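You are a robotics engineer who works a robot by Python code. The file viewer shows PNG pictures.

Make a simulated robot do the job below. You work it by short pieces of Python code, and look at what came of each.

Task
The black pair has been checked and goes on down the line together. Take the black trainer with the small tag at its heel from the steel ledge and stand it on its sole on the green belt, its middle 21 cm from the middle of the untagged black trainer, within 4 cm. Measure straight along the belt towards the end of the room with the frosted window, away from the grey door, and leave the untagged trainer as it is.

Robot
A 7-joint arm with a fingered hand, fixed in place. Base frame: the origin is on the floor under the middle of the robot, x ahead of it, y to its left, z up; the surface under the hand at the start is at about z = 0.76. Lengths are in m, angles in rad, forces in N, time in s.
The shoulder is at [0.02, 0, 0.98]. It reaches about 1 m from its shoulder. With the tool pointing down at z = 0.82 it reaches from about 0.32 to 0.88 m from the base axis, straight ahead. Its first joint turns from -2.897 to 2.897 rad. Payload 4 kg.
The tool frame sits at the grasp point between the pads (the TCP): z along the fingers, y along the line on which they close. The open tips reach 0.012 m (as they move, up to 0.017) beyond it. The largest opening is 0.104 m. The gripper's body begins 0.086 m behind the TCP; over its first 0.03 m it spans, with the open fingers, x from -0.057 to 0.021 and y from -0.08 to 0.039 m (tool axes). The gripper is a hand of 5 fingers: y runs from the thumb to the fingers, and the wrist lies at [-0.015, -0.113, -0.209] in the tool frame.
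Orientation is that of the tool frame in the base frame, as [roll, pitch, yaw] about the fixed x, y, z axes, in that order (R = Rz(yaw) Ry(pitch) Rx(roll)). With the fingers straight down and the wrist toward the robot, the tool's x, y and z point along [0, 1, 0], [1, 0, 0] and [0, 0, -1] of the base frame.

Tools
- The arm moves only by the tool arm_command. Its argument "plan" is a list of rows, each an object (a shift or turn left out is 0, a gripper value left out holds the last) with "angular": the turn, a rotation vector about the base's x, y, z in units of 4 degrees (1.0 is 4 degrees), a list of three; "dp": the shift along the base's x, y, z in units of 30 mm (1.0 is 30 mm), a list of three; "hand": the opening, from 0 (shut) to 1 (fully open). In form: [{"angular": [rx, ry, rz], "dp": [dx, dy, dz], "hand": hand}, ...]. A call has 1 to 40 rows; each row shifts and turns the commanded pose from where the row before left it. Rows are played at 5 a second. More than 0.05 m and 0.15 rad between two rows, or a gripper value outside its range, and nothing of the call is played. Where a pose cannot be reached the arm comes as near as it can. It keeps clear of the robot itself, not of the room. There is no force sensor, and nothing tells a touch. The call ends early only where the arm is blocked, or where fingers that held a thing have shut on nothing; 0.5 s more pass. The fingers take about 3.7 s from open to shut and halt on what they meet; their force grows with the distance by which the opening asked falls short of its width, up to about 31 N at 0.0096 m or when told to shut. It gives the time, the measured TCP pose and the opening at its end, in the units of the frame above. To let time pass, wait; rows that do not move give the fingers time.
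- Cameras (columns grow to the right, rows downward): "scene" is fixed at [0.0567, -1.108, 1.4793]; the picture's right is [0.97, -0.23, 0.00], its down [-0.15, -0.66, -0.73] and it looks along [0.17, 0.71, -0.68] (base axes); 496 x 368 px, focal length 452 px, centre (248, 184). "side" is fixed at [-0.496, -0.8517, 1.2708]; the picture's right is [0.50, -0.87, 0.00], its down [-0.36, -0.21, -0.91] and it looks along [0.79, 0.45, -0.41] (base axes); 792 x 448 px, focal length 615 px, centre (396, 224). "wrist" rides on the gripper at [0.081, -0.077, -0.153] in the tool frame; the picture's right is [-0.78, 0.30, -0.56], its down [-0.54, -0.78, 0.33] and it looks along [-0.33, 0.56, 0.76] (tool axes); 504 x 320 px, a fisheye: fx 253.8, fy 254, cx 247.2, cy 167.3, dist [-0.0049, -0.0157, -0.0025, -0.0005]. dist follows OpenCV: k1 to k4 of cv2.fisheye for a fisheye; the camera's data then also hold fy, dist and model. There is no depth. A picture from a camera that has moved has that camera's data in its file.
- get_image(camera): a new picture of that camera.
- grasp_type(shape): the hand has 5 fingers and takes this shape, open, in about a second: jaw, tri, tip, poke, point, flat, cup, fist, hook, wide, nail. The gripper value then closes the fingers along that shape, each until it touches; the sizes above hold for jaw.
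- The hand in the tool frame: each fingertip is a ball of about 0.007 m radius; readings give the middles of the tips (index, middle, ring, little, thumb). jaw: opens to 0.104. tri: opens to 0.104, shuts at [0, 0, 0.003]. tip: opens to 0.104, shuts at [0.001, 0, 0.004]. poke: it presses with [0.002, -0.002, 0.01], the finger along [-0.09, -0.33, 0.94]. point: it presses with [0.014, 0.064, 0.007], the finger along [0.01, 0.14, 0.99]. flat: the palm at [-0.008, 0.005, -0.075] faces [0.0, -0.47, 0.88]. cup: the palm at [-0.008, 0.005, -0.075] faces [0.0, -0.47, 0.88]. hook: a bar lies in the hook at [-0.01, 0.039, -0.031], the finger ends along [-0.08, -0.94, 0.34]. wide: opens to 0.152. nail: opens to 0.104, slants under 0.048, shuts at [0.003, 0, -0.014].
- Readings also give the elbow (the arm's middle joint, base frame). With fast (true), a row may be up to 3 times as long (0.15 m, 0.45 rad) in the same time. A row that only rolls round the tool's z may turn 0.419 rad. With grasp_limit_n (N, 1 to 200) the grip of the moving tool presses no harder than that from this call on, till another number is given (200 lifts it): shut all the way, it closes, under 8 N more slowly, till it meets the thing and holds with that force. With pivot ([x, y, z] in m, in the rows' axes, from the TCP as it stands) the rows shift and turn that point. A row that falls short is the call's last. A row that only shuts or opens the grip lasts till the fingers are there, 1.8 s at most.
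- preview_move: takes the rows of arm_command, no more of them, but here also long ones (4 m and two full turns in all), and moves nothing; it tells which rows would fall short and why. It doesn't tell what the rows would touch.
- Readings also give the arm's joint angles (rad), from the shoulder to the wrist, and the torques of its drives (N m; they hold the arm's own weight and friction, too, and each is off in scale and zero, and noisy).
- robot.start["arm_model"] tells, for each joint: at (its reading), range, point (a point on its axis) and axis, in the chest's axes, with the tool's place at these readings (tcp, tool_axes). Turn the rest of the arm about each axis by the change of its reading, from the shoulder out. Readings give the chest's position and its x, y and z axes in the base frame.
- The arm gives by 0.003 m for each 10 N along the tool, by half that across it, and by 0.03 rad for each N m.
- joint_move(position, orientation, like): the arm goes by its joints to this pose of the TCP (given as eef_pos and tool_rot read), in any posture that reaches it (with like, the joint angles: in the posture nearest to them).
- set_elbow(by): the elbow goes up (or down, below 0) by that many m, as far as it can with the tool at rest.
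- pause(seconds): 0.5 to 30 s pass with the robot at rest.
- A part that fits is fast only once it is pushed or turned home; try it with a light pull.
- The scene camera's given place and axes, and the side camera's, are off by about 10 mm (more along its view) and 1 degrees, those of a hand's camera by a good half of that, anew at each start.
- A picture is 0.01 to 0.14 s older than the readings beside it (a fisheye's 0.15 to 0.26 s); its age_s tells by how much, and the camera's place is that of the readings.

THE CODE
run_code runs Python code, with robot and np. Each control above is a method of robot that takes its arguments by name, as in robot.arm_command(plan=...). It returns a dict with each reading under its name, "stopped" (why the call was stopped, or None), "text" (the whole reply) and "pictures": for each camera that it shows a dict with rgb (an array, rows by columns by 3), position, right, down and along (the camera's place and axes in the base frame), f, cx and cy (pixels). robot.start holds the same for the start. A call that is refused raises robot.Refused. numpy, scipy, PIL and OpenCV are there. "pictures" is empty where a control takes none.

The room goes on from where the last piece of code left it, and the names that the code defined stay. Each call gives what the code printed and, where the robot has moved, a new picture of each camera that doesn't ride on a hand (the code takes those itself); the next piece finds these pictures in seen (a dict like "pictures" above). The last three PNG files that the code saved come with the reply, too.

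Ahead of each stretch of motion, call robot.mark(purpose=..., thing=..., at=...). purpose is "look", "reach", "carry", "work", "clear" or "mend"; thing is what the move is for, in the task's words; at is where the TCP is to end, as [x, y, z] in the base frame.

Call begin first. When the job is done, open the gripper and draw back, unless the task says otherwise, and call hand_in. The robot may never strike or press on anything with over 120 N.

Request:
begin()

```text
The code runs in /workdir/runs/start0.
time_s: 0.0
eef_pos: [0.3897, -0.4423, 0.9783]
tool_rot: [-3.141, 0.0, 1.571]
finger_gap: 0.1038
shape: jaw
fingertips: [[0.0054, 0.0583, 0.0034], [-0.0107, 0.0584, 0.004], [-0.0284, 0.0593, -0.0001], [-0.0434, 0.0569, -0.0193], [0.0001, -0.0588, 0.0028]]
joint angles: [1.412, 0.499, 0.499, 1.471, 0.393, 0.895, -1.204]
joint torques: [0.14, -16.46, 3.8, -8.21, 0.92, -0.31, 0.16]
elbow: [0.0472, -0.1784, 1.3144]
chest position: [-0.0004, 0.0006, 0.9795]
chest axes: [[1.0, 0.0, 0.0], [0.0, 1.0, 0.0], [0.0, 0.0, 1.0]]
at 0 s; pictures: scene, side
```

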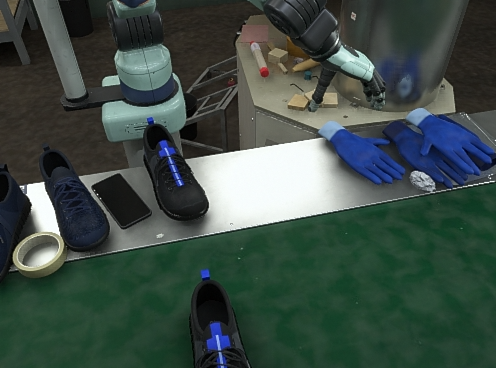

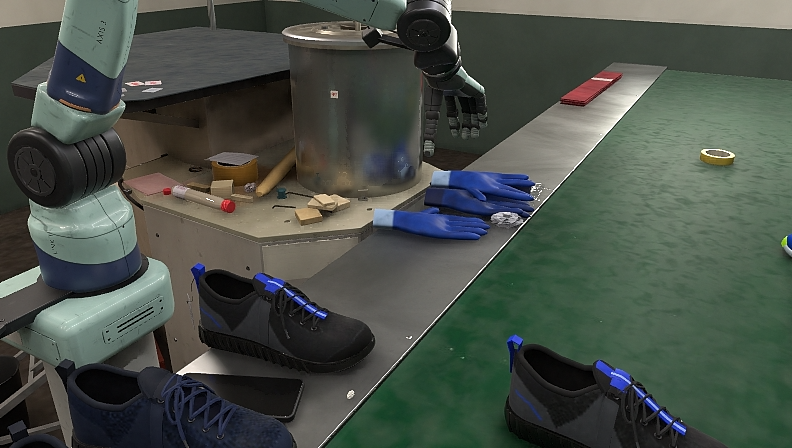

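```python
from PIL import Image
import cv2
print(robot.start.keys())
print(robot.start['text'])
print(robot.start['arm_model'])
P={}
for c in ['scene','side','wrist']:
    r=robot.get_image(camera=c)
    p=r['pictures'][c]; P[c]=p
    print(c,{k:v for k,v in p.items() if k!='rgb'})
    im=Image.fromarray(p['rgb']); im.resize((im.width*2,im.height*2),Image.LANCZOS).save(c+'.png')
```

```text
dict_keys(['stopped', 'text', 'time_s', 'eef_pos', 'tool_rot', 'finger_gap', 'shape', 'fingertips', 'joint angles', 'joint torques', 'elbow', 'chest position', 'chest axes', 'pictures', 'arm_model'])
time_s: 0.0
eef_pos: [0.3897, -0.4423, 0.9783]
tool_rot: [-3.141, 0.0, 1.571]
finger_gap: 0.1038
shape: jaw
fingertips: [[0.0054, 0.0583, 0.0034], [-0.0107, 0.0584, 0.004], [-0.0284, 0.0593, -0.0001], [-0.0434, 0.0569, -0.0193], [0.0001, -0.0588, 0.0028]]
joint angles: [1.412, 0.499, 0.499, 1.471, 0.393, 0.895, -1.204]
joint torques: [0.14, -16.46, 3.8, -8.21, 0.92, -0.31, 0.16]
elbow: [0.0472, -0.1784, 1.3144]
chest position: [-0.0004, 0.0006, 0.9795]
chest axes: [[1.0, 0.0, 0.0], [0.0, 1.0, 0.0], [0.0, 0.0, 1.0]]
{'at': [1.41215, 0.49951, 0.50004, 1.47184, 0.39235, 0.89466, -1.20498], 'range': [[-2.86234, 2.86234], [-1.46608, 2.05949], [-2.56563, 2.56563], [0.03491, 2.6529], [-2.86234, 2.86234], [-2.00713, 2.00713], [-3.00197, 3.00197]], 'point': [[0.02, 0.0, -0.19], [0.02, 0.0, 0.0], [0.0286, -0.0539, 0.1001], [0.0488, -0.1798, 0.3336], [0.1217, -0.2683, 0.2932], [0.2766, -0.4565, 0.2075], [0.3188, -0.4565, 0.1516]], 'axis': [[0.0, 0.0, -1.0], [0.9874, 0.158, 0.0], [0.0757, -0.4731, 0.8778], [0.8001, 0.5542, 0.2297], [0.5997, -0.7283, -0.3316], [0.7456, 0.3579, 0.5621], [0.602, 0.0, -0.7985]], 'slides': [False, False, False, False, False, False, False], 'tcp': [0.3901, -0.4415, -0.0017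], 'tool_axes': [[-0.0002, 1.0, -0.0001], [1.0, 0.0002, 0.0002], [0.0002, -0.0001, -1.0]]}
scene {'position': array([ 0.0567, -1.108 ,  1.4793]), 'right': array([ 0.9738, -0.2273,  0.    ]), 'down': array([-0.155 , -0.6642, -0.7313]), 'along': array([ 0.1662,  0.7122, -0.6821]), 'f': 452.0, 'cx': 248.0, 'cy': 184.0, 'age_s': 0.048}
side {'position': array([-0.496 , -0.8517,  1.2708]), 'right': array([ 0.4963, -0.8682,  0.    ]), 'down': array([-0.3593, -0.2054, -0.9103]), 'along': array([ 0.7903,  0.4518, -0.4139]), 'f': 615.4, 'cx': 396.0, 'cy': 224.0, 'age_s': 0.053}
wrist {'position': array([ 0.3131, -0.3605,  1.1301]), 'right': array([ 0.2952, -0.7762,  0.557 ]), 'down': array([-0.7771, -0.5343, -0.3327]), 'along': array([ 0.5558, -0.3347, -0.761 ]), 'f': 253.8, 'cx': 247.2, 'cy': 167.3, 'fy': 254.0, 'dist': array([-0.0049, -0.0157, -0.0025, -0.0005]), 'model': 'fisheye', 'age_s': 0.204}
at 0 s; pictures: scene.png, side.png, wrist.png
```

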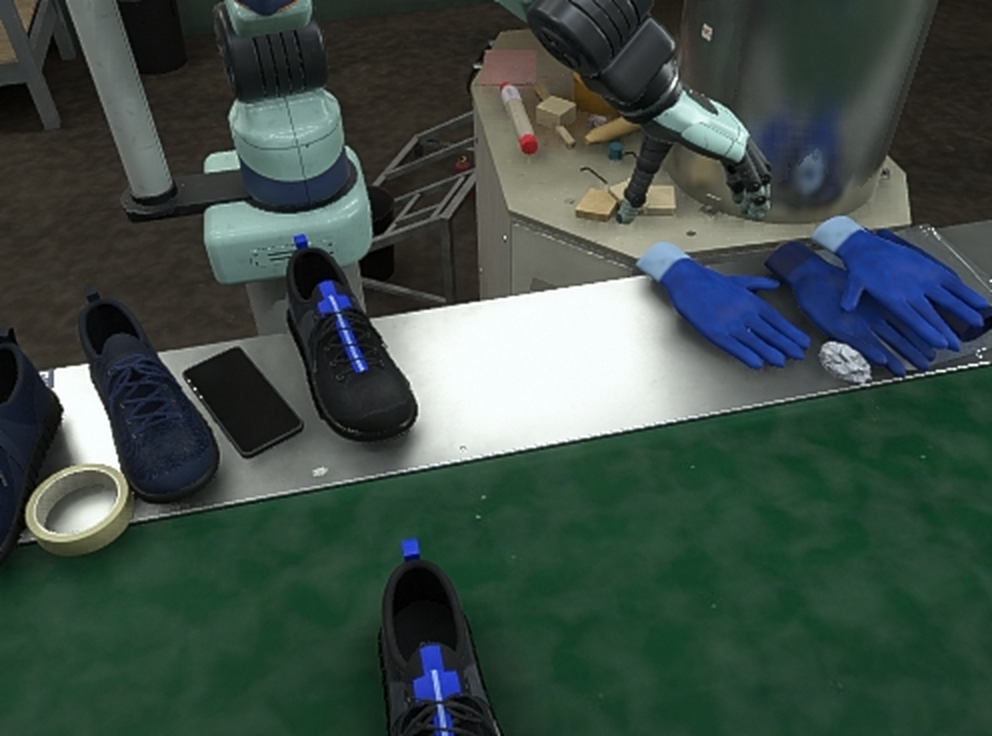

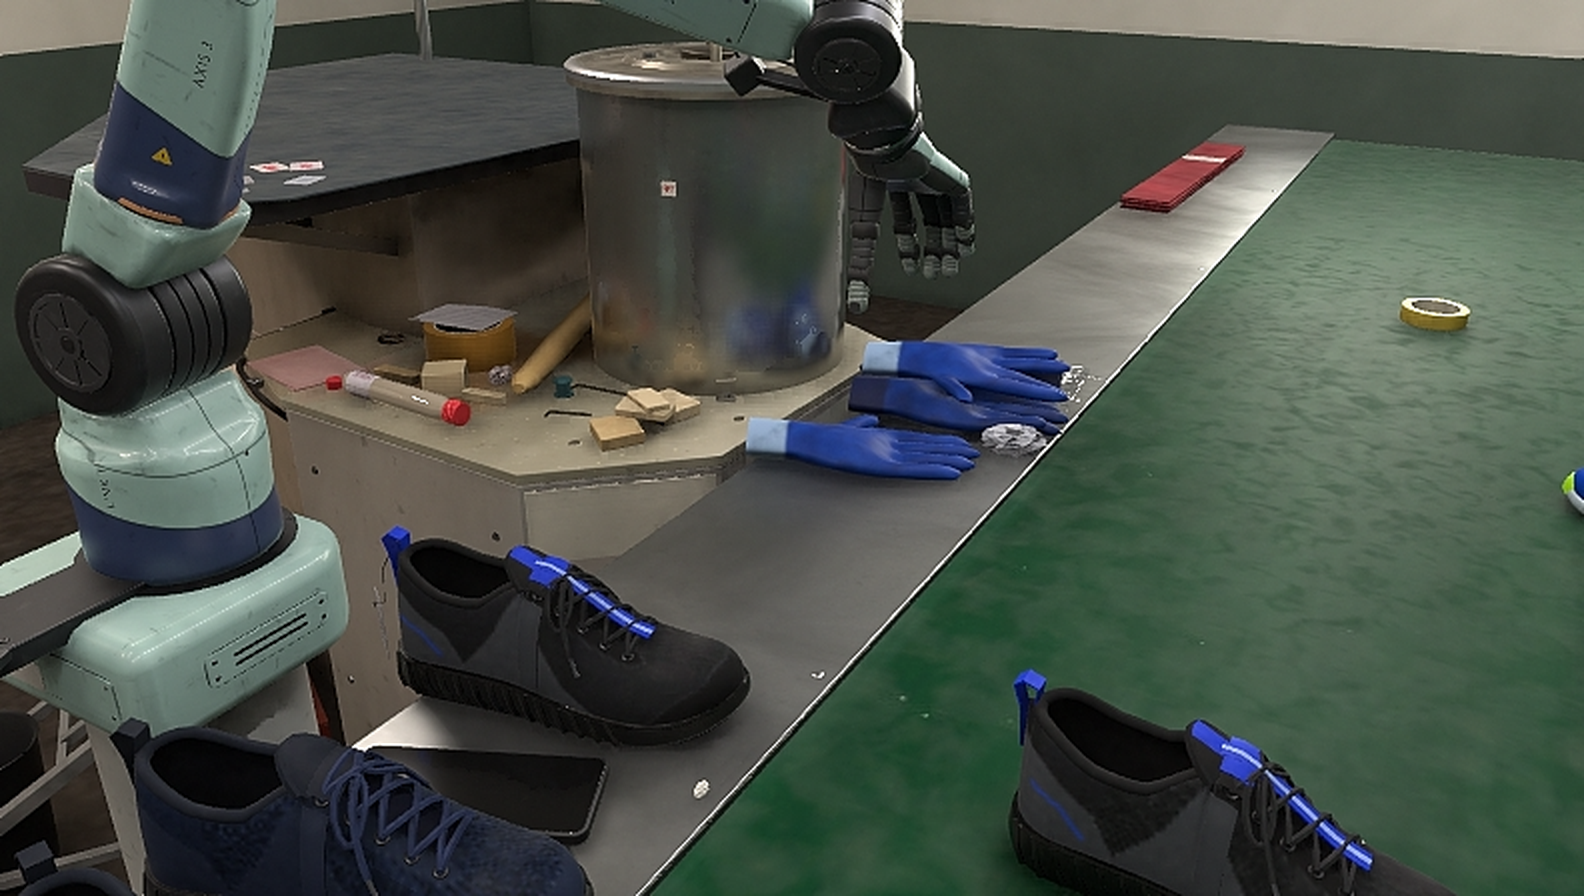

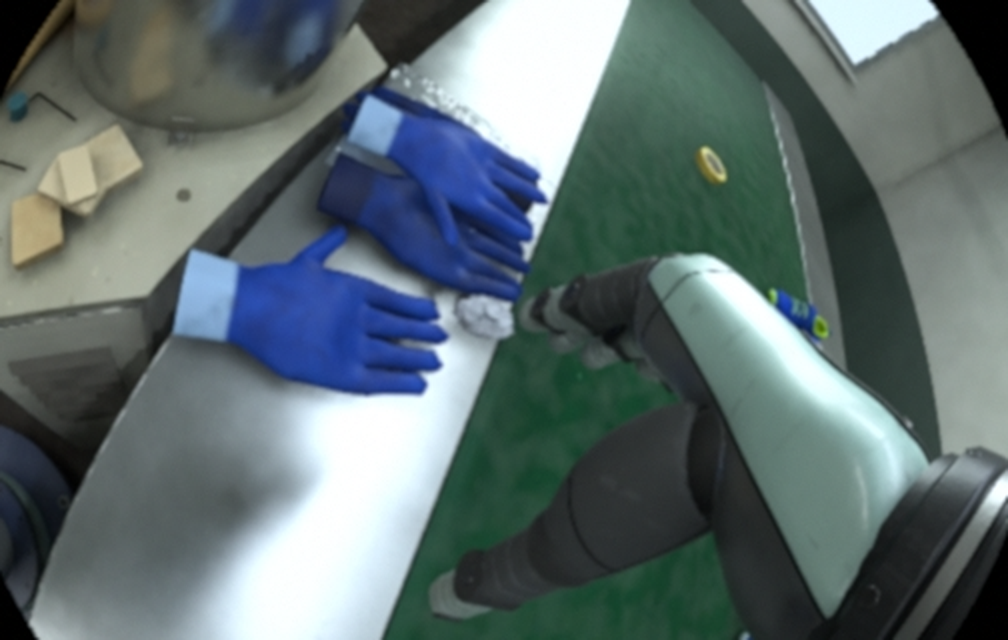

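```python
def ray(p,u,v):
    if p.get('model')=='fisheye':
        K=np.array([[p['f'],0,p['cx']],[0,p['fy'],p['cy']],[0,0,1.]])
        xd=np.array([(u-p['cx'])/p['f'],(v-p['cy'])/p['fy']]); td=np.linalg.norm(xd); k=p['dist']
        t=td
        for i in range(30):
            t=td/(1+k[0]*t**2+k[1]*t**4+k[2]*t**6+k[3]*t**8)
        d=np.r_[xd/td*np.sin(t),np.cos(t)]
    else:
        d=np.array([(u-p['cx'])/p['f'],(v-p['cy'])/p['f'],1.])
    w=d[0]*p['right']+d[1]*p['down']+d[2]*p['along']
    return w/np.linalg.norm(w)
def onz(p,u,v,z):
    d=ray(p,u,v); return p['position']+d*(z-p['position'][2])/d[2]
def proj(p,X):
    d=np.asarray(X,float)-p['position']; c=np.array([d@p['right'],d@p['down'],d@p['along']])
    if p.get('model')=='fisheye':
        r=np.hypot(c[0],c[1]); t=np.arctan2(r,c[2]);k=p['dist']
        td=t*(1+k[0]*t**2+k[1]*t**4+k[2]*t**6+k[3]*t**8)
        return np.array([p['cx']+p['f']*td*c[0]/r,p['cy']+p['fy']*td*c[1]/r])
    return np.array([p['cx']+p['f']*c[0]/c[2],p['cy']+p['f']*c[1]/c[2]])
def tri(*obs):
    A=np.zeros((3,3));b=np.zeros(3)
    for p,u,v in obs:
        d=ray(p,u,v);M=np.eye(3)-np.outer(d,d);A+=M;b+=M@p['position']
    X=np.linalg.solve(A,b)
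    return X,[np.round(proj(p,X)-[u,v],1) for p,u,v in obs]
np.set_printoptions(precision=4,suppress=True)
print('window',ray(P['wrist'],435,10),ray(P['wrist'],428,32))
def crop(p,box,s,name,gam=1.0,step=20):
    from PIL import ImageDraw
    a=(255*(p['rgb']/255.)**gam).astype(np.uint8)
    im=Image.fromarray(a).crop(box); im=im.resize((im.width*s,im.height*s),Image.BICUBIC)
    d=ImageDraw.Draw(im)
    for x in range((box[0]//step+1)*step,box[2],step):
        X=(x+.5-box[0])*s; d.line([(X,0),(X,8)],fill='red'); d.text((X+2,8),str(x),fill='red')
    for y in range((box[1]//step+1)*step,box[3],step):
        Y=(y+.5-box[1])*s; d.line([(0,Y),(8,Y)],fill='red'); d.text((10,Y-4),str(y),fill='red')
    im.save(name)
crop(P['side'],(170,245,390,395),6,'a.png',0.55)
crop(P['side'],(480,315,740,448),5,'b.png',0.55)
crop(P['scene'],(110,105,240,235),8,'c.png',0.55)
```

```text
window [ 0.9114 -0.395   0.1152] [ 0.8952 -0.4441  0.0365]
at 0 s; pictures: a.png, b.png, c.png
```

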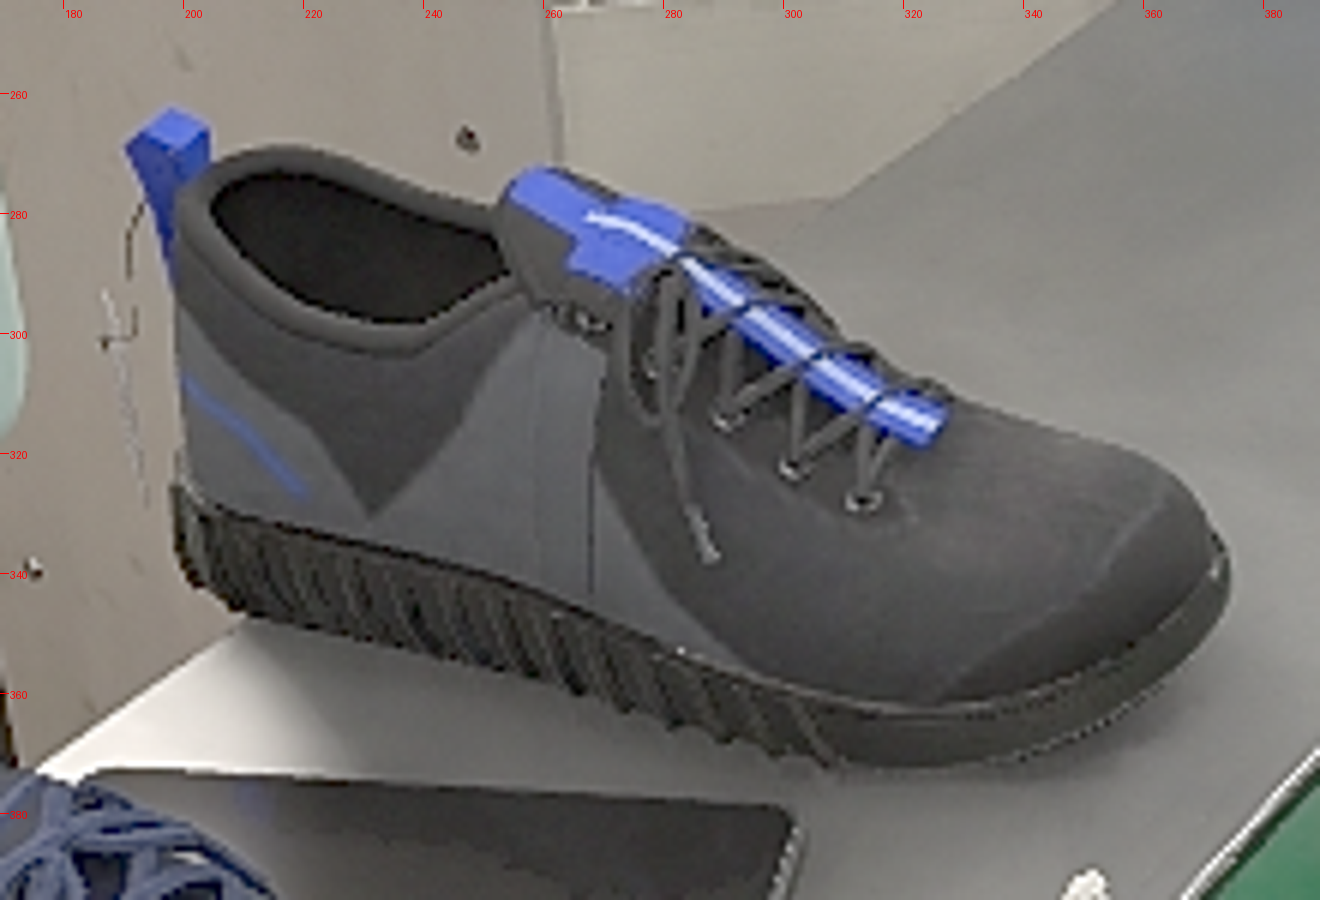

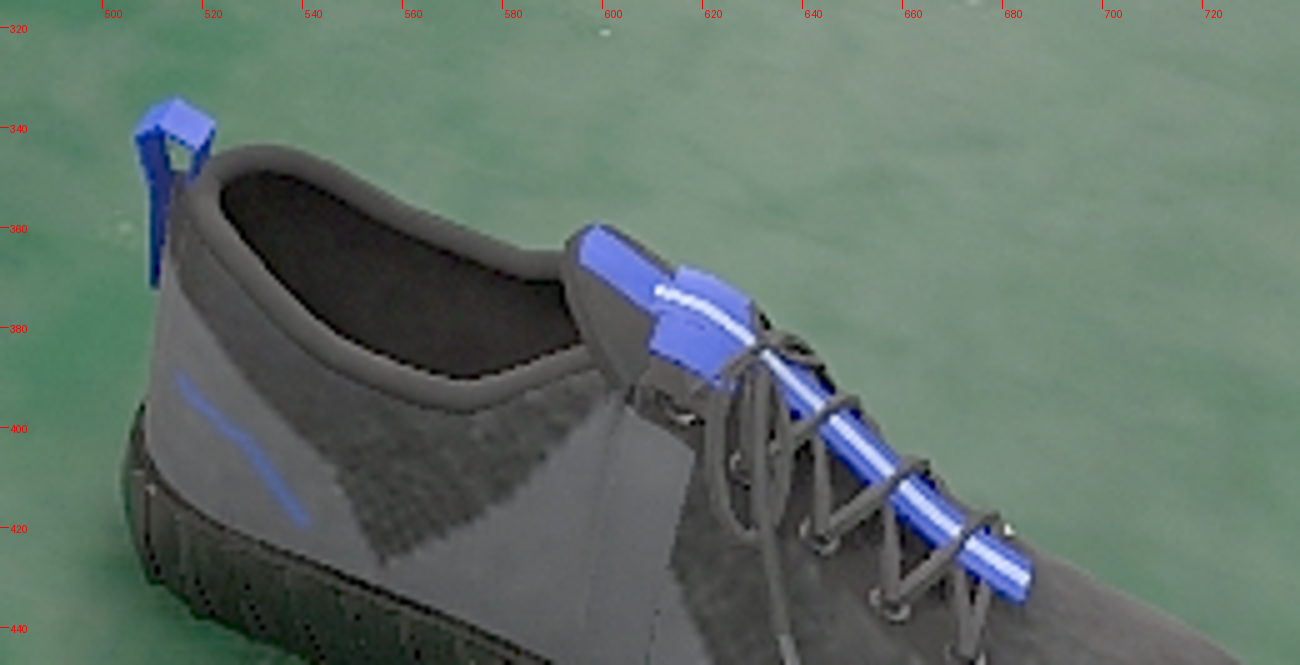

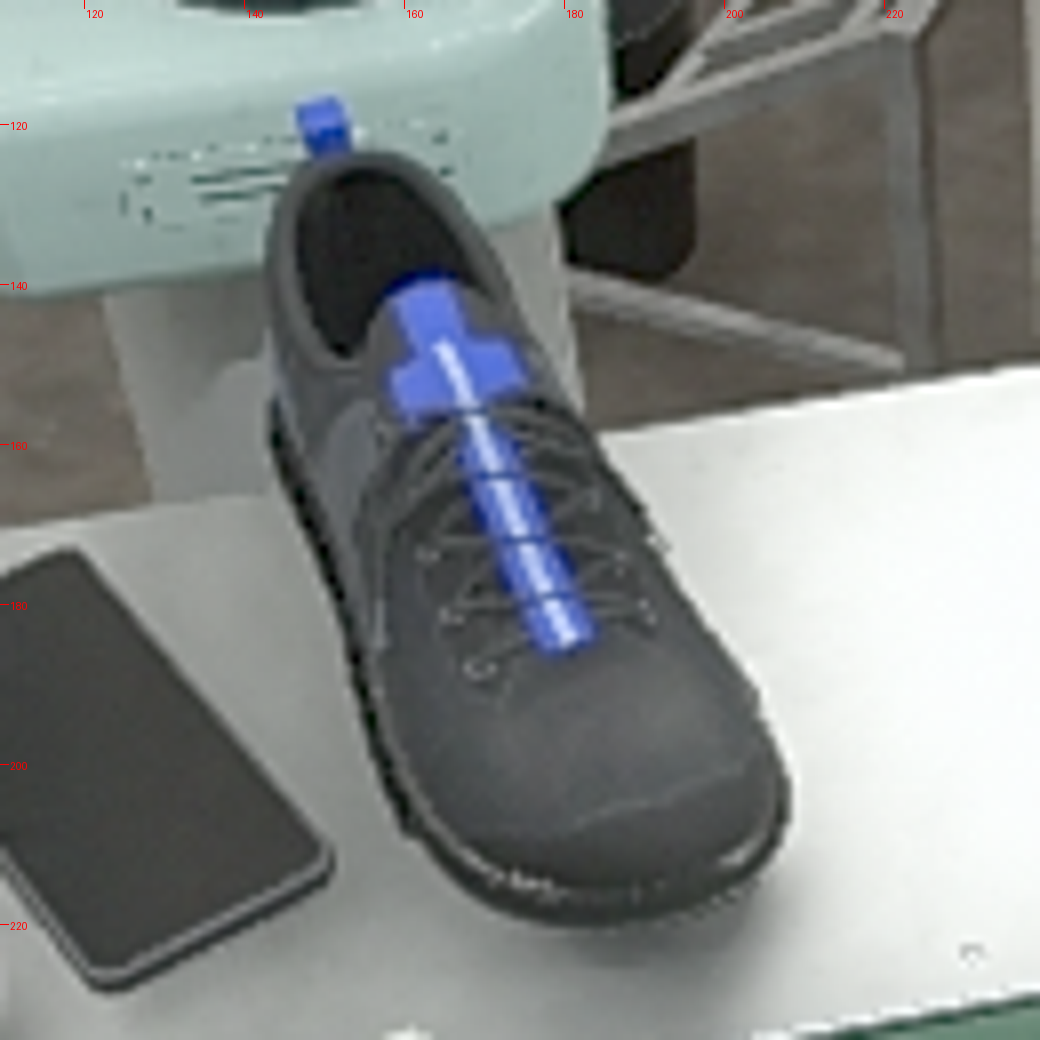

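```python
crop(P['scene'],(140,220,280,368),7,'a.png',0.55,10)
crop(P['scene'],(280,40,496,210),6,'b.png',0.7)
crop(P['side'],(270,80,560,260),5,'c.png',0.7)
```

```text
at 0 s; pictures: a.png, b.png, c.png
```

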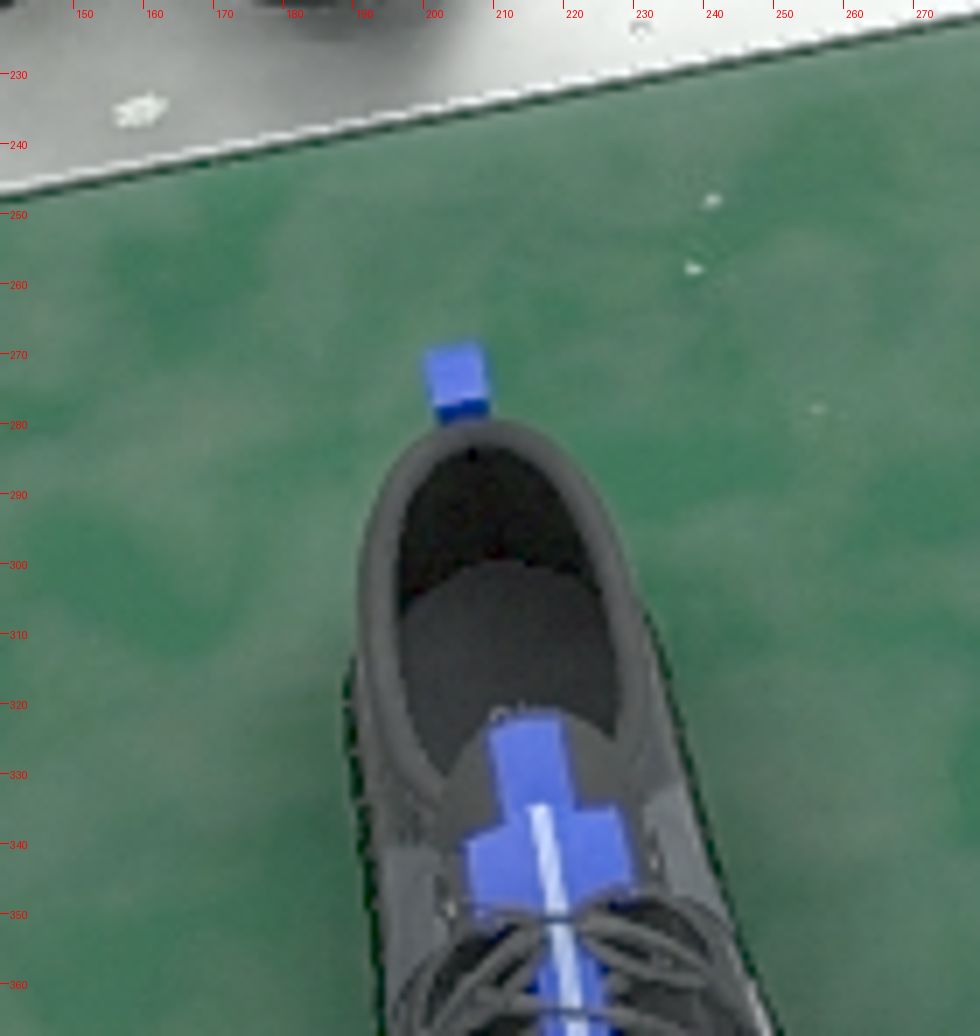

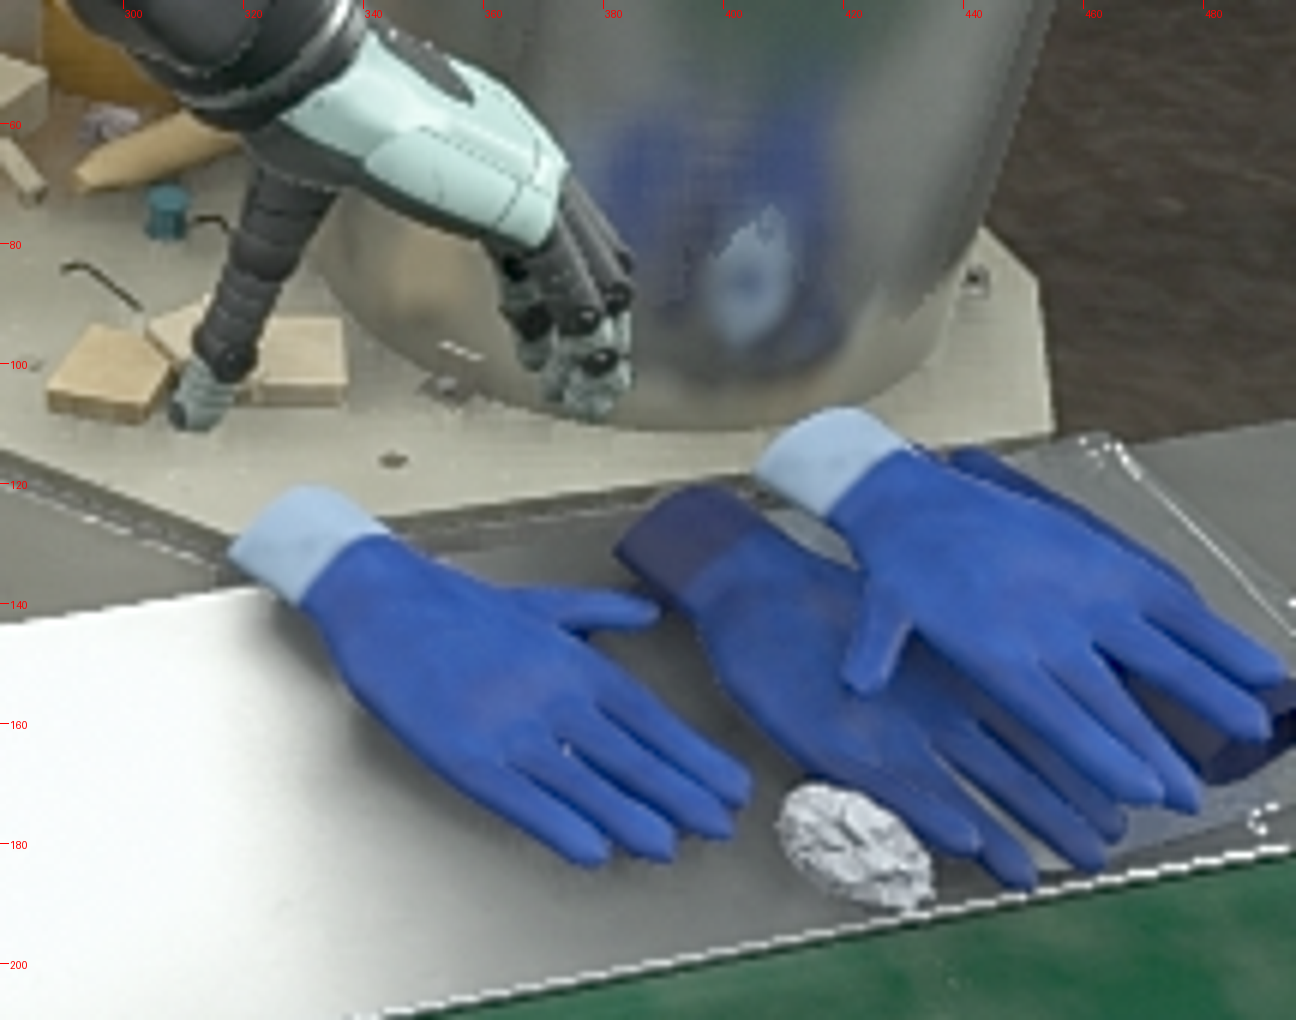

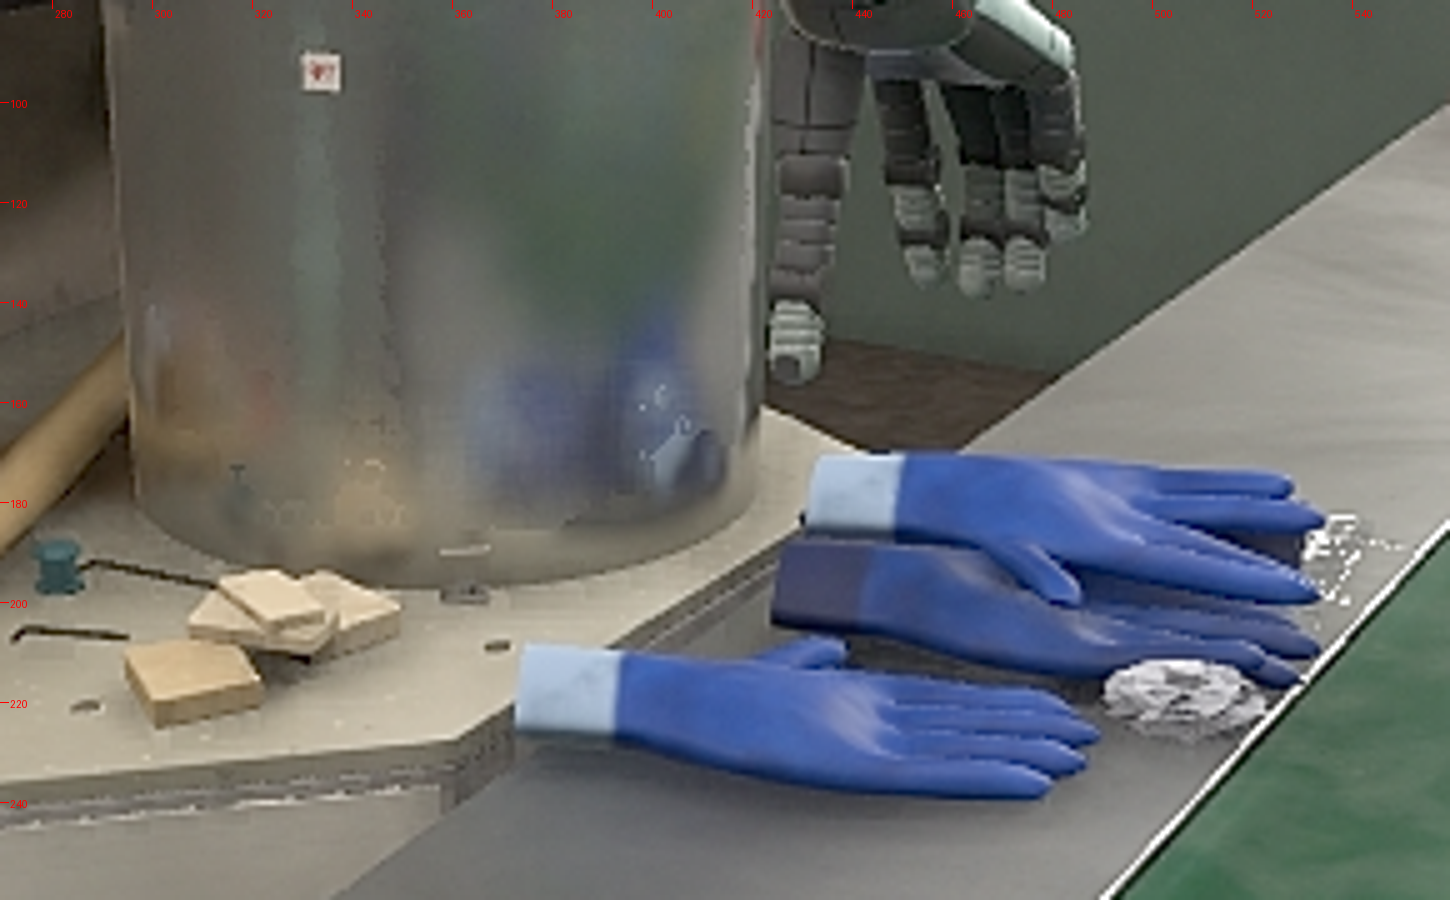

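```python
from scipy.spatial.transform import Rotation as Rot
def cp(x0,y0,s): return lambda x,y:(x0+x/s-.5,y0+y/s-.5)
sA=cp(170,245,6); sB=cp(480,315,5); cA=cp(110,105,8); cB=cp(140,220,7); cH=cp(280,40,6); sH=cp(270,80,5)
pts={
'A_loop':(cA(322,110),sA(170,125)),
'A_tongue':(cA(418,280),sA(528,178)),
'A_w0':(cA(443,342),sA(587,216)),
'A_w1':(cA(568,642),sA(937,424)),
'B_loop':(cB(455,362),sB(170,110)),
'B_tongue':(cB(525,715),sB(590,236)),
'B_w0':(cB(539,806),sB(656,290)),
'B_lace1':(cB(560,918),sB(762,350)),
'crumb':(cB(141,109),sA(1086,888)),
'crumb2':(cB(640,27),(408.5,337)),
'belt1':(cB(713,200),(450.8,348.5)),
'belt2':(cB(694,268),(462,357.5)),
'hole':(cH(393,460),sH(497,646)),
'gl_little':(cH(603,860),sH(1050,787)),
'gl_thumb':(cH(657,610),sH(845,648)),
'teal':(cH(167,198),sH(58,548)),
'thumb':(cH(192,408),sH(796,358)),
'phone_c':(cA(112,978),sA(0,0)),
}
del pts['phone_c']
for k,(a,b) in pts.items():
    print(k,*tri((P['scene'],*a),(P['side'],*b)))
R0=Rot.from_euler('xyz',robot.start['tool_rot']).as_matrix()
for t in robot.start['fingertips']:
    X=np.array(robot.start['eef_pos'])+R0@t
    print(X,proj(P['scene'],X),proj(P['side'],X),proj(P['wrist'],X))
print(pts['thumb'])
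for uv in [cB(0,198),cB(980,20),cH(350,1018),cH(1290,850)]: print('edge scene',onz(P['scene'],*uv,0.76))
for uv in [(319,447),sH(1100,898),sH(1448,525),(666,67)]: print('edge side',onz(P['side'],*uv,0.76))
crop(P['wrist'],(0,0,330,320),4,'a.png',0.8)
```

```text
A_loop [ 0.0329 -0.2185  0.8671] [array([1. , 5.6]), array([-4.8, -7.8])]
A_tongue [ 0.0521 -0.3116  0.8702] [array([0.9, 6.4]), array([-5.2, -8.7])]
A_w0 [ 0.0561 -0.3254  0.8606] [array([0.7, 5.7]), array([-4.7, -7.7])]
A_w1 [ 0.0753 -0.4071  0.8198] [array([0.4, 5.8]), array([-4.9, -7.6])]
B_loop [ 0.0864 -0.6679  0.8653] [array([-0.1,  6.1]), array([-5.4, -6.8])]
B_tongue [ 0.0858 -0.7624  0.8658] [array([-0.4,  7.2]), array([-6.9, -7.5])]
B_w0 [ 0.0855 -0.778   0.8569] [array([-0.5,  6.9]), array([-6.6, -7. ])]
B_lace1 [ 0.0853 -0.8005  0.8503] [array([-0.6,  7.3]), array([-7.2, -7.3])]
crumb [ 0.0163 -0.4845  0.7618] [array([0.1, 5.9]), array([-5.3, -8. ])]
crumb2 [ 0.1654 -0.4855  0.7583] [array([0.2, 6.6]), array([-5.4, -8. ])]
belt1 [ 0.1732 -0.5507  0.7548] [array([0.1, 6.2]), array([-5.2, -7.2])]
belt2 [ 0.1627 -0.5727  0.7541] [array([0. , 6.3]), array([-5.4, -7.3])]
hole [ 0.5474 -0.1773  0.7598] [array([0.4, 6.3]), array([-4. , -6.8])]
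gl_little [ 0.5227 -0.447   0.7634] [array([0.4, 6.5]), array([-4.3, -6.4])]
gl_thumb [ 0.6093 -0.3147  0.7654] [array([0.4, 7.1]), array([-4.3, -7.1])]
teal [0.5094 0.0343 0.7798] [array([0.6, 6.5]), array([-4.1, -7.5])]
thumb [ 0.3437 -0.4242  0.9821] [array([0.7, 6.6]), array([-4., -7.])]
[ 0.448  -0.4369  0.9749] [364.4305 113.9329] [459.1555 133.6714] [261.8476 152.9662]
[ 0.4481 -0.453   0.9743] [367.8377 118.7855] [467.8038 135.3122] [275.1557 163.1939]
[ 0.449  -0.4707  0.9784] [372.5369 122.1553] [477.7827 134.2971] [292.5081 171.4267]
[ 0.4466 -0.4857  0.9976] [376.7229 118.3642] [486.2294 124.6988] [318.6086 175.5248]
[ 0.3309 -0.4422  0.9755] [308.5627 123.1059] [431.1492 151.979 ] [221.0631 289.3485]
((311.5, 107.5), (428.7, 151.1))
edge scene [-0.0252 -0.4915  0.76  ]
edge scene [ 0.2702 -0.4894  0.76  ]
edge scene [ 0.4061 -0.481   0.76  ]
edge scene [ 0.798  -0.4791  0.76  ]
edge side [-0.0853 -0.5179  0.76  ]
edge side [ 0.4308 -0.5138  0.76  ]
edge side [ 0.8618 -0.5142  0.76  ]
edge side [ 2.5961 -0.505   0.76  ]
at 0 s; pictures: a.png
```

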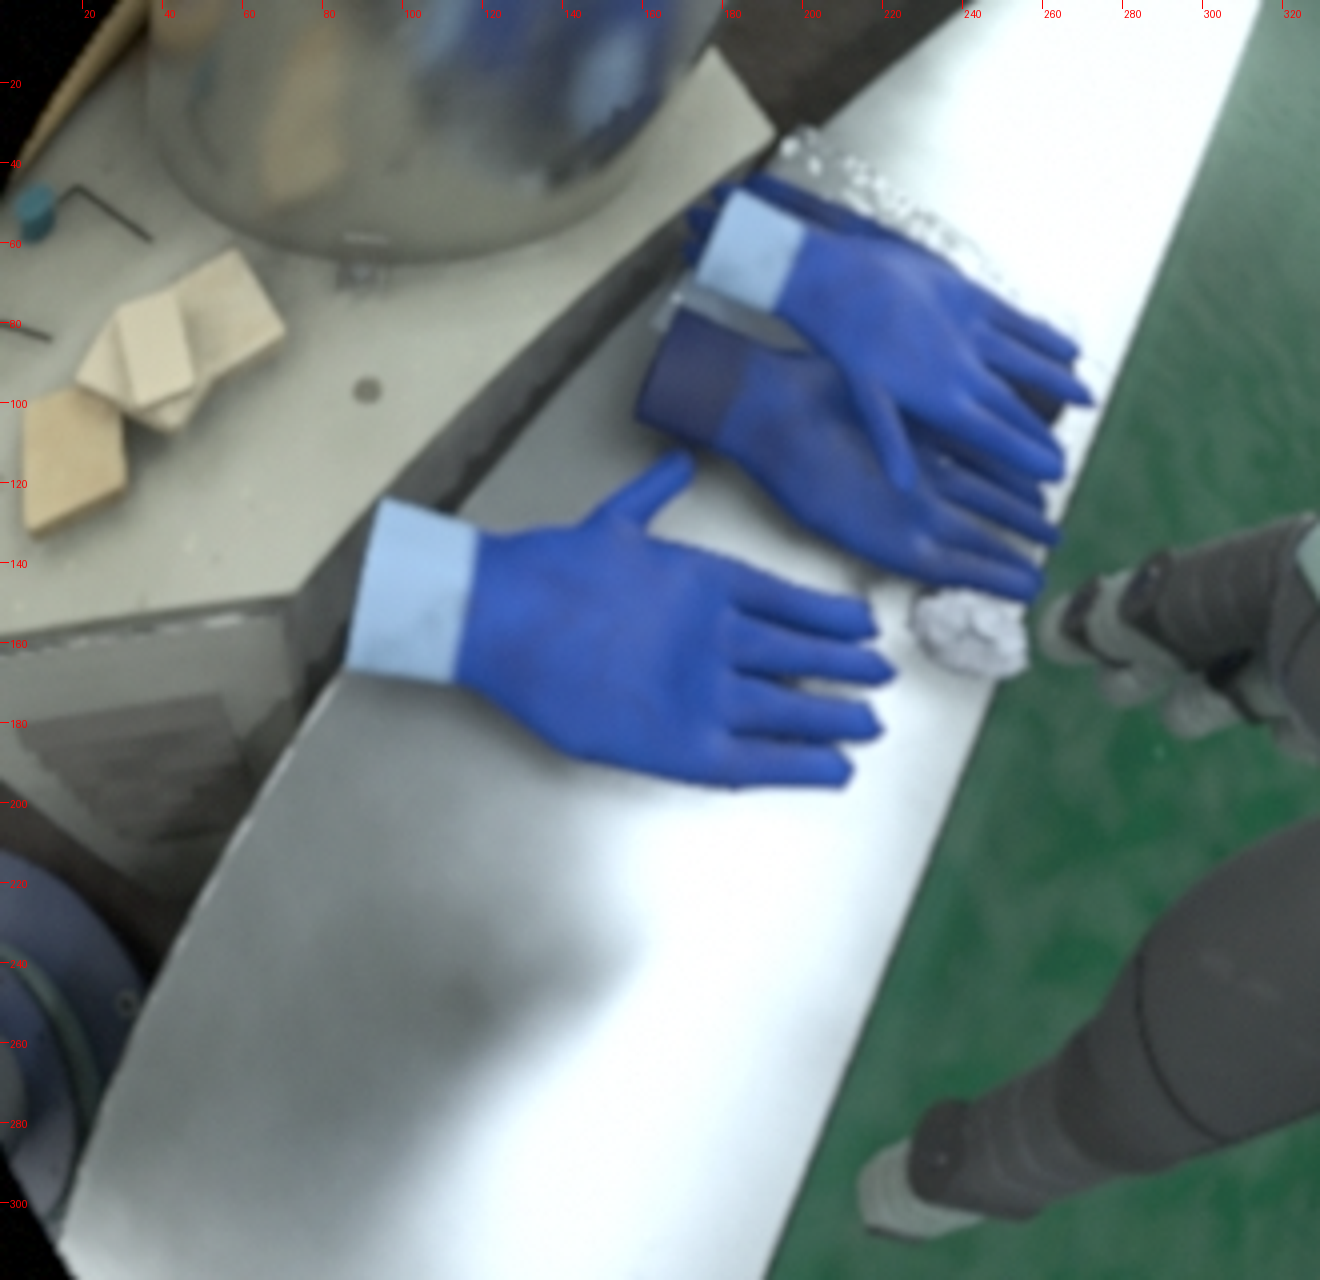

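```python
from scipy.optimize import least_squares
wH=cp(0,0,4)
def adj(p,d,Rt=np.eye(3)):
    q=dict(p); R=Rot.from_rotvec(Rt@d[3:]).as_matrix()
    q['position']=p['position']+Rt@d[:3]
    for k in ['right','down','along']: q[k]=R@p[k]
    return q
# views: name -> (pic, camidx, Rt)
V={'scene':(P['scene'],0,np.eye(3)),'side':(P['side'],1,np.eye(3)),'w0':(P['wrist'],2,R0)}
O={k:[('scene',*a),('side',*b)] for k,(a,b) in pts.items() if k!='thumb'}
O['hole'].append(('w0',*wH(367,390)))
O['gl_little'].append(('w0',*wH(852,770)))
O['gl_thumb'].append(('w0',*wH(690,456)))
O['teal'].append(('w0',*wH(33,204)))
O['gl_ring']=[('scene',*cH(671,857)),('side',*sH(1085,764)),('w0',*wH(883,729))]
O['gl_mid']=[('scene',*cH(731,835)),('side',*sH(1099,736)),('w0',*wH(894,671))]
O['gl2_ring']=[('scene',*cH(1265,737)),('side',*sH(1325,520)),('w0',*wH(1094,403))]
O['allen']=[('scene',*cH(139,307)),('side',*sH(129,636)),('w0',*wH(52,339))]
O['cuff']=[('scene',*cH(228,551)),('side',*sH(516,729)),('w0',*wH(347,668))]
tips=[np.array(robot.start['eef_pos'])+R0@t for t in robot.start['fingertips']]
K=[(tips[4],'scene',*cH(198,406),1.2),(tips[4],'side',*sH(796,355),1.2),(tips[4],'w0',*wH(895,1185),3),
   (tips[0],'side',*sH(925,264),1.2),(tips[1],'side',*sH(978,275),1.2),(tips[2],'side',*sH(1024,271),1.2),(tips[3],'side',*sH(1066,220),1.5),
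   (tips[0],'w0',*wH(1062,630),3),(tips[1],'w0',*wH(1122,678),3),(tips[2],'w0',*wH(1188,712),3),
   (tips[2],'scene',*cH(580,402),2),(tips[3],'scene',*cH(600,380),3)]
flat=['hole','crumb2']
def BA():
    names=list(O)
    X0=[tri(*[(V[v][0],u,w) for v,u,w in O[n]])[0] for n in names]
    def cams(x): return {k:adj(p,x[6*i:6*i+6],Rt) for k,(p,i,Rt) in V.items()}
    def f(x):
        C=cams(x); X=x[18:].reshape(-1,3); r=[]
        for n,Xi in zip(names,X):
            for v,u,w in O[n]: r+=list((proj(C[v],Xi)-[u,w])/0.7)
            if n in flat: r.append((Xi[2]-0.76)/0.006)
        for Xi,v,u,w,s in K: r+=list((proj(C[v],Xi)-[u,w])/s)
        for i,s in enumerate([1,1,.55]):
            r+=list(x[6*i:6*i+3]/(0.01*s))+list(x[6*i+3:6*i+6]/(0.015*s))
        return np.array(r)
    s=least_squares(f,np.r_[np.zeros(18),np.ravel(X0)],loss='soft_l1',f_scale=2)
    C=cams(s.x); X=dict(zip(names,s.x[18:].reshape(-1,3)))
    print(s.x[:18].reshape(3,6),s.cost)
    for n in names: print(n,X[n],[np.round(proj(C[v],X[n])-[u,w],1).tolist() for v,u,w in O[n]])
    for Xi,v,u,w,_ in K: print(v,np.round(proj(C[v],Xi)-[u,w],1),end='; ')
    return C,X,s.x[:18].reshape(3,6)
C,X,D=BA()
for uv in [cB(0,194),cB(980,16),cH(350,1018),cH(1290,850)]: print('edge scene',onz(C['scene'],*uv,0.76))
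for uv in [(319,447),sH(1100,898),sH(1448,525),(666,67)]: print('edge side',onz(C['side'],*uv,0.76))
for uv in [wH(765,1278),wH(995,690),wH(1258,2)]: print('edge w',onz(C['w0'],*uv,0.76))
```

```text
[[-0.0036 -0.0031 -0.0044 -0.0234  0.0159 -0.0013]
 [-0.0042  0.0009 -0.0051  0.0015 -0.0043 -0.0082]
 [ 0.0025  0.0039  0.0023  0.0033  0.0013 -0.0074]] 10.120872365980574
A_loop [ 0.0213 -0.2454  0.8654] [[-0.0, -0.2], [0.1, 0.1]]
A_tongue [ 0.0404 -0.3351  0.8674] [[0.1, 0.9], [-0.3, -0.4]]
A_w0 [ 0.0442 -0.3484  0.8587] [[-0.0, -0.2], [0.1, 0.1]]
A_w1 [ 0.063  -0.428   0.8187] [[-0.0, -0.2], [0.1, 0.1]]
B_loop [ 0.0753 -0.6816  0.8628] [[-0.0, -0.5], [0.2, 0.3]]
B_tongue [ 0.075  -0.7748  0.863 ] [[-0.0, 0.5], [-0.2, -0.2]]
B_w0 [ 0.0747 -0.7901  0.8544] [[0.0, -0.2], [0.1, 0.1]]
B_lace1 [ 0.0746 -0.8125  0.8477] [[-0.0, 0.2], [-0.1, -0.1]]
crumb [ 0.0047 -0.5036  0.7623] [[-0.0, -0.4], [0.1, 0.2]]
crumb2 [ 0.1514 -0.5061  0.7579] [[-0.0, 0.5], [-0.2, -0.3]]
belt1 [ 0.1593 -0.5693  0.7546] [[-0.0, -0.2], [0.1, 0.1]]
belt2 [ 0.1491 -0.5908  0.7538] [[-0.0, -0.1], [0.1, 0.1]]
hole [ 0.5208 -0.2133  0.7607] [[-0.0, -0.2], [0.2, 0.1], [-0.1, -0.0]]
gl_little [ 0.4994 -0.4727  0.7643] [[0.0, -0.0], [0.1, -0.0], [-0.1, 0.0]]
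gl_thumb [ 0.5831 -0.3452  0.7654] [[0.3, 0.5], [-0.4, -0.4], [-0.0, 0.1]]
teal [ 0.4828 -0.0095  0.7797] [[-0.0, -0.1], [-0.0, 0.0], [0.1, 0.1]]
gl_ring [ 0.5238 -0.4776  0.765 ] [[-0.2, -0.1], [0.3, 0.0], [-0.1, -0.1]]
gl_mid [ 0.5517 -0.4718  0.7644] [[0.0, -0.0], [-0.0, 0.1], [0.1, -0.0]]
gl2_ring [ 0.7452 -0.4995  0.7972] [[-0.1, -0.3], [0.4, 0.1], [-0.2, -0.0]]
allen [ 0.4493 -0.0732  0.7629] [[0.1, -0.1], [-0.0, 0.0], [0.0, 0.1]]
cuff [ 0.4162 -0.2853  0.7806] [[-0.1, 0.9], [-0.3, -0.5], [0.1, -0.1]]
scene [-0.1  0.1]; side [-0.8  0.5]; w0 [1.1 0.7]; side [1.1 0.7]; side [-0.8  0.1]; side [-0.1 -0.2]; side [-0.   0.4]; w0 [0.9 0.6]; w0 [-0.8 -1.1]; w0 [ 0.1 -1.2]; scene [ 0.7 -0.8]; scene [ 1.6 -1.1]; edge scene [-0.0372 -0.5242  0.76  ]
edge scene [ 0.2503 -0.5262  0.76  ]
edge scene [ 0.3806 -0.5217  0.76  ]
edge scene [ 0.7537 -0.5253  0.76  ]
edge side [-0.0869 -0.5215  0.76  ]
edge side [ 0.4304 -0.5201  0.76  ]
edge side [ 0.8659 -0.5228  0.76  ]
edge side [ 2.6514 -0.523   0.76  ]
edge w [ 0.2965 -0.5211  0.76  ]
edge w [ 0.5772 -0.5224  0.76  ]
edge w [ 1.7918 -0.5248  0.76  ]
at 0 s; pictures: none, as the robot has not moved
```

```python
def frame(o,e):
    d=(e-o)[:2]; d/=np.linalg.norm(d); return o[:2],d,np.array([-d[1],d[0]])
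FA=frame(X['A_loop'],X['A_w1']); 
Bw1=onz(C['side'],*sB(1028,582),X['A_w1'][2]-0.004); print('Bw1',Bw1)
FB=frame(X['B_loop'],Bw1)
print(FA,FB)
def loc(F,p): return np.array([(p[:2]-F[0])@F[1],(p[:2]-F[0])@F[2],p[2]])
print('A sole outline')
for uv in [(268,420),(290,500),(330,600),(360,720),(400,820),(480,890),(560,905),(640,905),(720,885),(785,810),(760,710),(700,610),(650,520)]:
    print(uv,loc(FA,onz(C['scene'],*cA(*uv),0.782)))
print('A bottom (side)')
for uv in [(195,585),(245,615),(400,655),(580,697),(720,742),(835,770),(950,765)]:
    print(uv,loc(FA,onz(C['side'],*sA(*uv),0.759)))
print('B sole')
for uv in [(352,660),(342,710),(358,840),(385,1030),(650,610),(680,730),(715,850),(785,1030)]:
    print(uv,loc(FB,onz(C['scene'],*cB(*uv),0.775)))
print('B collar')
for uv,z in [((360,560),.843),((358,650),.835),((380,750),.828),((622,540),.843),((645,650),.835),((648,740),.828)]:
    print(uv,loc(FB,onz(C['scene'],*cB(*uv),z)))
for n,a,b in [('eye4',cA(480,668),sA(863,500)),('eye3',cA(452,615),sA(795,467)),('eye2',cA(428,552),sA(727,420)),('aglet',cA(380,645),sA(712,557)),('panel',cA(362,398),sA(535,313))]:
    x,r=tri((C['scene'],*a),(C['side'],*b)); print(n,loc(FA,x),r)
x,r=tri((C['scene'],*cB(449,908)),(C['side'],*sB(680,415))); print('Beye0',loc(FB,x),r)
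for n,uv in [('phone1',cA(335,862)),('phone2',cA(75,548))]: print(n,onz(C['scene'],*uv,0.767),loc(FA,onz(C['scene'],*uv,0.767)))
print('blue loop',tri((C['scene'],45.5,146),(C['side'],65,362)))
```

```text
Bw1 [ 0.0701 -0.8706  0.8147]
(array([ 0.0213, -0.2454]), array([ 0.2227, -0.9749]), array([0.9749, 0.2227])) (array([ 0.0753, -0.6816]), array([-0.0278, -0.9996]), array([ 0.9996, -0.0278]))
A sole outline
(268, 420) [ 0.0241 -0.0378  0.782 ]
(290, 500) [ 0.0606 -0.0423  0.782 ]
(330, 600) [ 0.1055 -0.0445  0.782 ]
(360, 720) [ 0.1539 -0.0513  0.782 ]
(400, 820) [ 0.1936 -0.0531  0.782 ]
(480, 890) [ 0.2261 -0.0424  0.782 ]
(560, 905) [ 0.2401 -0.0258  0.782 ]
(640, 905) [ 0.2493 -0.0076  0.782 ]
(720, 885) [0.2521 0.0132 0.782 ]
(785, 810) [0.2354 0.0381 0.782 ]
(760, 710) [0.1986 0.046  0.782 ]
(700, 610) [0.1553 0.0458 0.782 ]
(650, 520) [0.1148 0.0466 0.782 ]
A bottom (side)
(195, 585) [ 0.0084 -0.0277  0.759 ]
(245, 615) [ 0.0262 -0.0348  0.759 ]
(400, 655) [ 0.0684 -0.0384  0.759 ]
(580, 697) [ 0.1151 -0.0409  0.759 ]
(720, 742) [ 0.1521 -0.0467  0.759 ]
(835, 770) [ 0.1804 -0.0486  0.759 ]
(950, 765) [ 0.2037 -0.0399  0.759 ]
B sole
(352, 660) [ 0.0206 -0.035   0.775 ]
(342, 710) [ 0.0334 -0.0389  0.775 ]
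(358, 840) [ 0.0673 -0.0388  0.775 ]
(385, 1030) [ 0.1134 -0.038   0.775 ]
(650, 610) [0.0222 0.0387 0.775 ]
(680, 730) [0.0554 0.0401 0.775 ]
(715, 850) [0.087  0.0425 0.775 ]
(785, 1030) [0.1319 0.0497 0.775 ]
B collar
(360, 560) [ 0.0358 -0.028   0.843 ]
(358, 650) [ 0.0535 -0.0313  0.835 ]
(380, 750) [ 0.0748 -0.0295  0.828 ]
(622, 540) [0.043  0.0309 0.843 ]
(645, 650) [0.0668 0.0317 0.835 ]
(648, 740) [0.0847 0.0289 0.828 ]
eye4 [ 0.1787 -0.022   0.8111] [array([-0. , -0.1]), array([0.1, 0.2])]
eye3 [ 0.1637 -0.0236  0.8179] [array([-0. , -0.1]), array([0.1, 0.1])]
eye2 [ 0.1481 -0.0236  0.8272] [array([-0., -0.]), array([0., 0.])]
aglet [ 0.1513 -0.0414  0.8038] [array([-0. , -0.1]), array([0.1, 0.1])]
panel [ 0.1041 -0.0244  0.8471] [array([-0. , -0.1]), array([0.1, 0.1])]
Beye0 [ 0.1203 -0.0191  0.8415] [array([ 0. , -0.2]), array([0.2, 0.2])]
phone1 [-0.0063 -0.4426  0.767 ] [ 0.1861 -0.0708  0.767 ]
phone2 [-0.0694 -0.3025  0.767 ] [ 0.0355 -0.1011  0.767 ]
blue loop (array([-0.2039, -0.2828,  0.8615]), [array([-0.3, -1.1]), array([1.3, 1.8])])
at 0 s; pictures: none, as the robot has not moved
```

```python
from scipy.spatial.transform import Slerp
from scipy.special import comb
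Rdown=np.array([[0,1,0],[1,0,0],[0,0,-1.]]).T
def Rtool(yaw,tilt): return Rot.from_euler('z',yaw,degrees=True)*Rot.from_euler('x',-tilt,degrees=True)*Rot.from_matrix(Rdown)
TILT=22
Rg=Rtool(12.5,TILT); Rp=Rtool(-0.5,TILT)
print(Rg.as_matrix())
G=np.r_[FA[0]+0.102*FA[1]+0.000*FA[2],0.809]
PRE=G+np.r_[-0.02*FA[1],0.115]
T=np.array([0.285,-0.783,0.804])
def bez(ctrl,n,ease=True):
    ctrl=np.array(ctrl,float); m=len(ctrl)-1; t=np.linspace(0,1,400)
    B=sum(comb(m,i)*(t**i*(1-t)**(m-i))[:,None]*ctrl[i] for i in range(m+1))
    s=np.r_[0,np.cumsum(np.linalg.norm(np.diff(B,axis=0),axis=1))]; s/=s[-1]
    u=np.linspace(0,1,n+1); u=(1-np.cos(np.pi*u))/2 if ease else u
    return np.stack([np.interp(u,s,B[:,k]) for k in range(3)],1),u
def rows(ctrl,Ra,Rb,n,hand=None,span=(0,1)):
    p,u=bez(ctrl,n); w=np.clip((u-span[0])/(span[1]-span[0]),0,1)
    Rs=Slerp([0,1],Rot.concatenate([Ra,Rb]))(w); out=[]
    for i in range(n):
        r={'dp':((p[i+1]-p[i])/0.03).tolist(),'angular':((Rs[i+1]*Rs[i].inv()).as_rotvec()/np.radians(4)).tolist()}
        if hand is not None: r['hand']=hand
        out.append(r)
    return out
S=np.array(robot.start['eef_pos']); RS=Rot.from_matrix(R0)
r1=rows([S,[0.2,-0.38,0.99],PRE+[0,0.005,0.07],PRE],RS,Rg,14)
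r2=rows([PRE,G],Rg,Rg,4)
r3=rows([G,G+[0,0,0.12],[0.30,-0.45,0.90],T+[0,0,0.13],T],Rg,Rp,20)
print(G,PRE)
print(robot.preview_move(plan=r1+r2+r3)['text'])
```

```text
[[-0.2007  0.9763  0.0811]
 [ 0.9052  0.2164 -0.3657]
 [-0.3746  0.     -0.9272]]
[ 0.044  -0.3448  0.809 ] [ 0.0395 -0.3253  0.924 ]
every row is in reach
fingertips at the last pose, as now bent (base frame): [[0.344, -0.778, 0.799], [0.345, -0.794, 0.805], [0.344, -0.808, 0.815], [0.342, -0.815, 0.838], [0.227, -0.782, 0.802]]
at 0 s; pictures: scene, side
```

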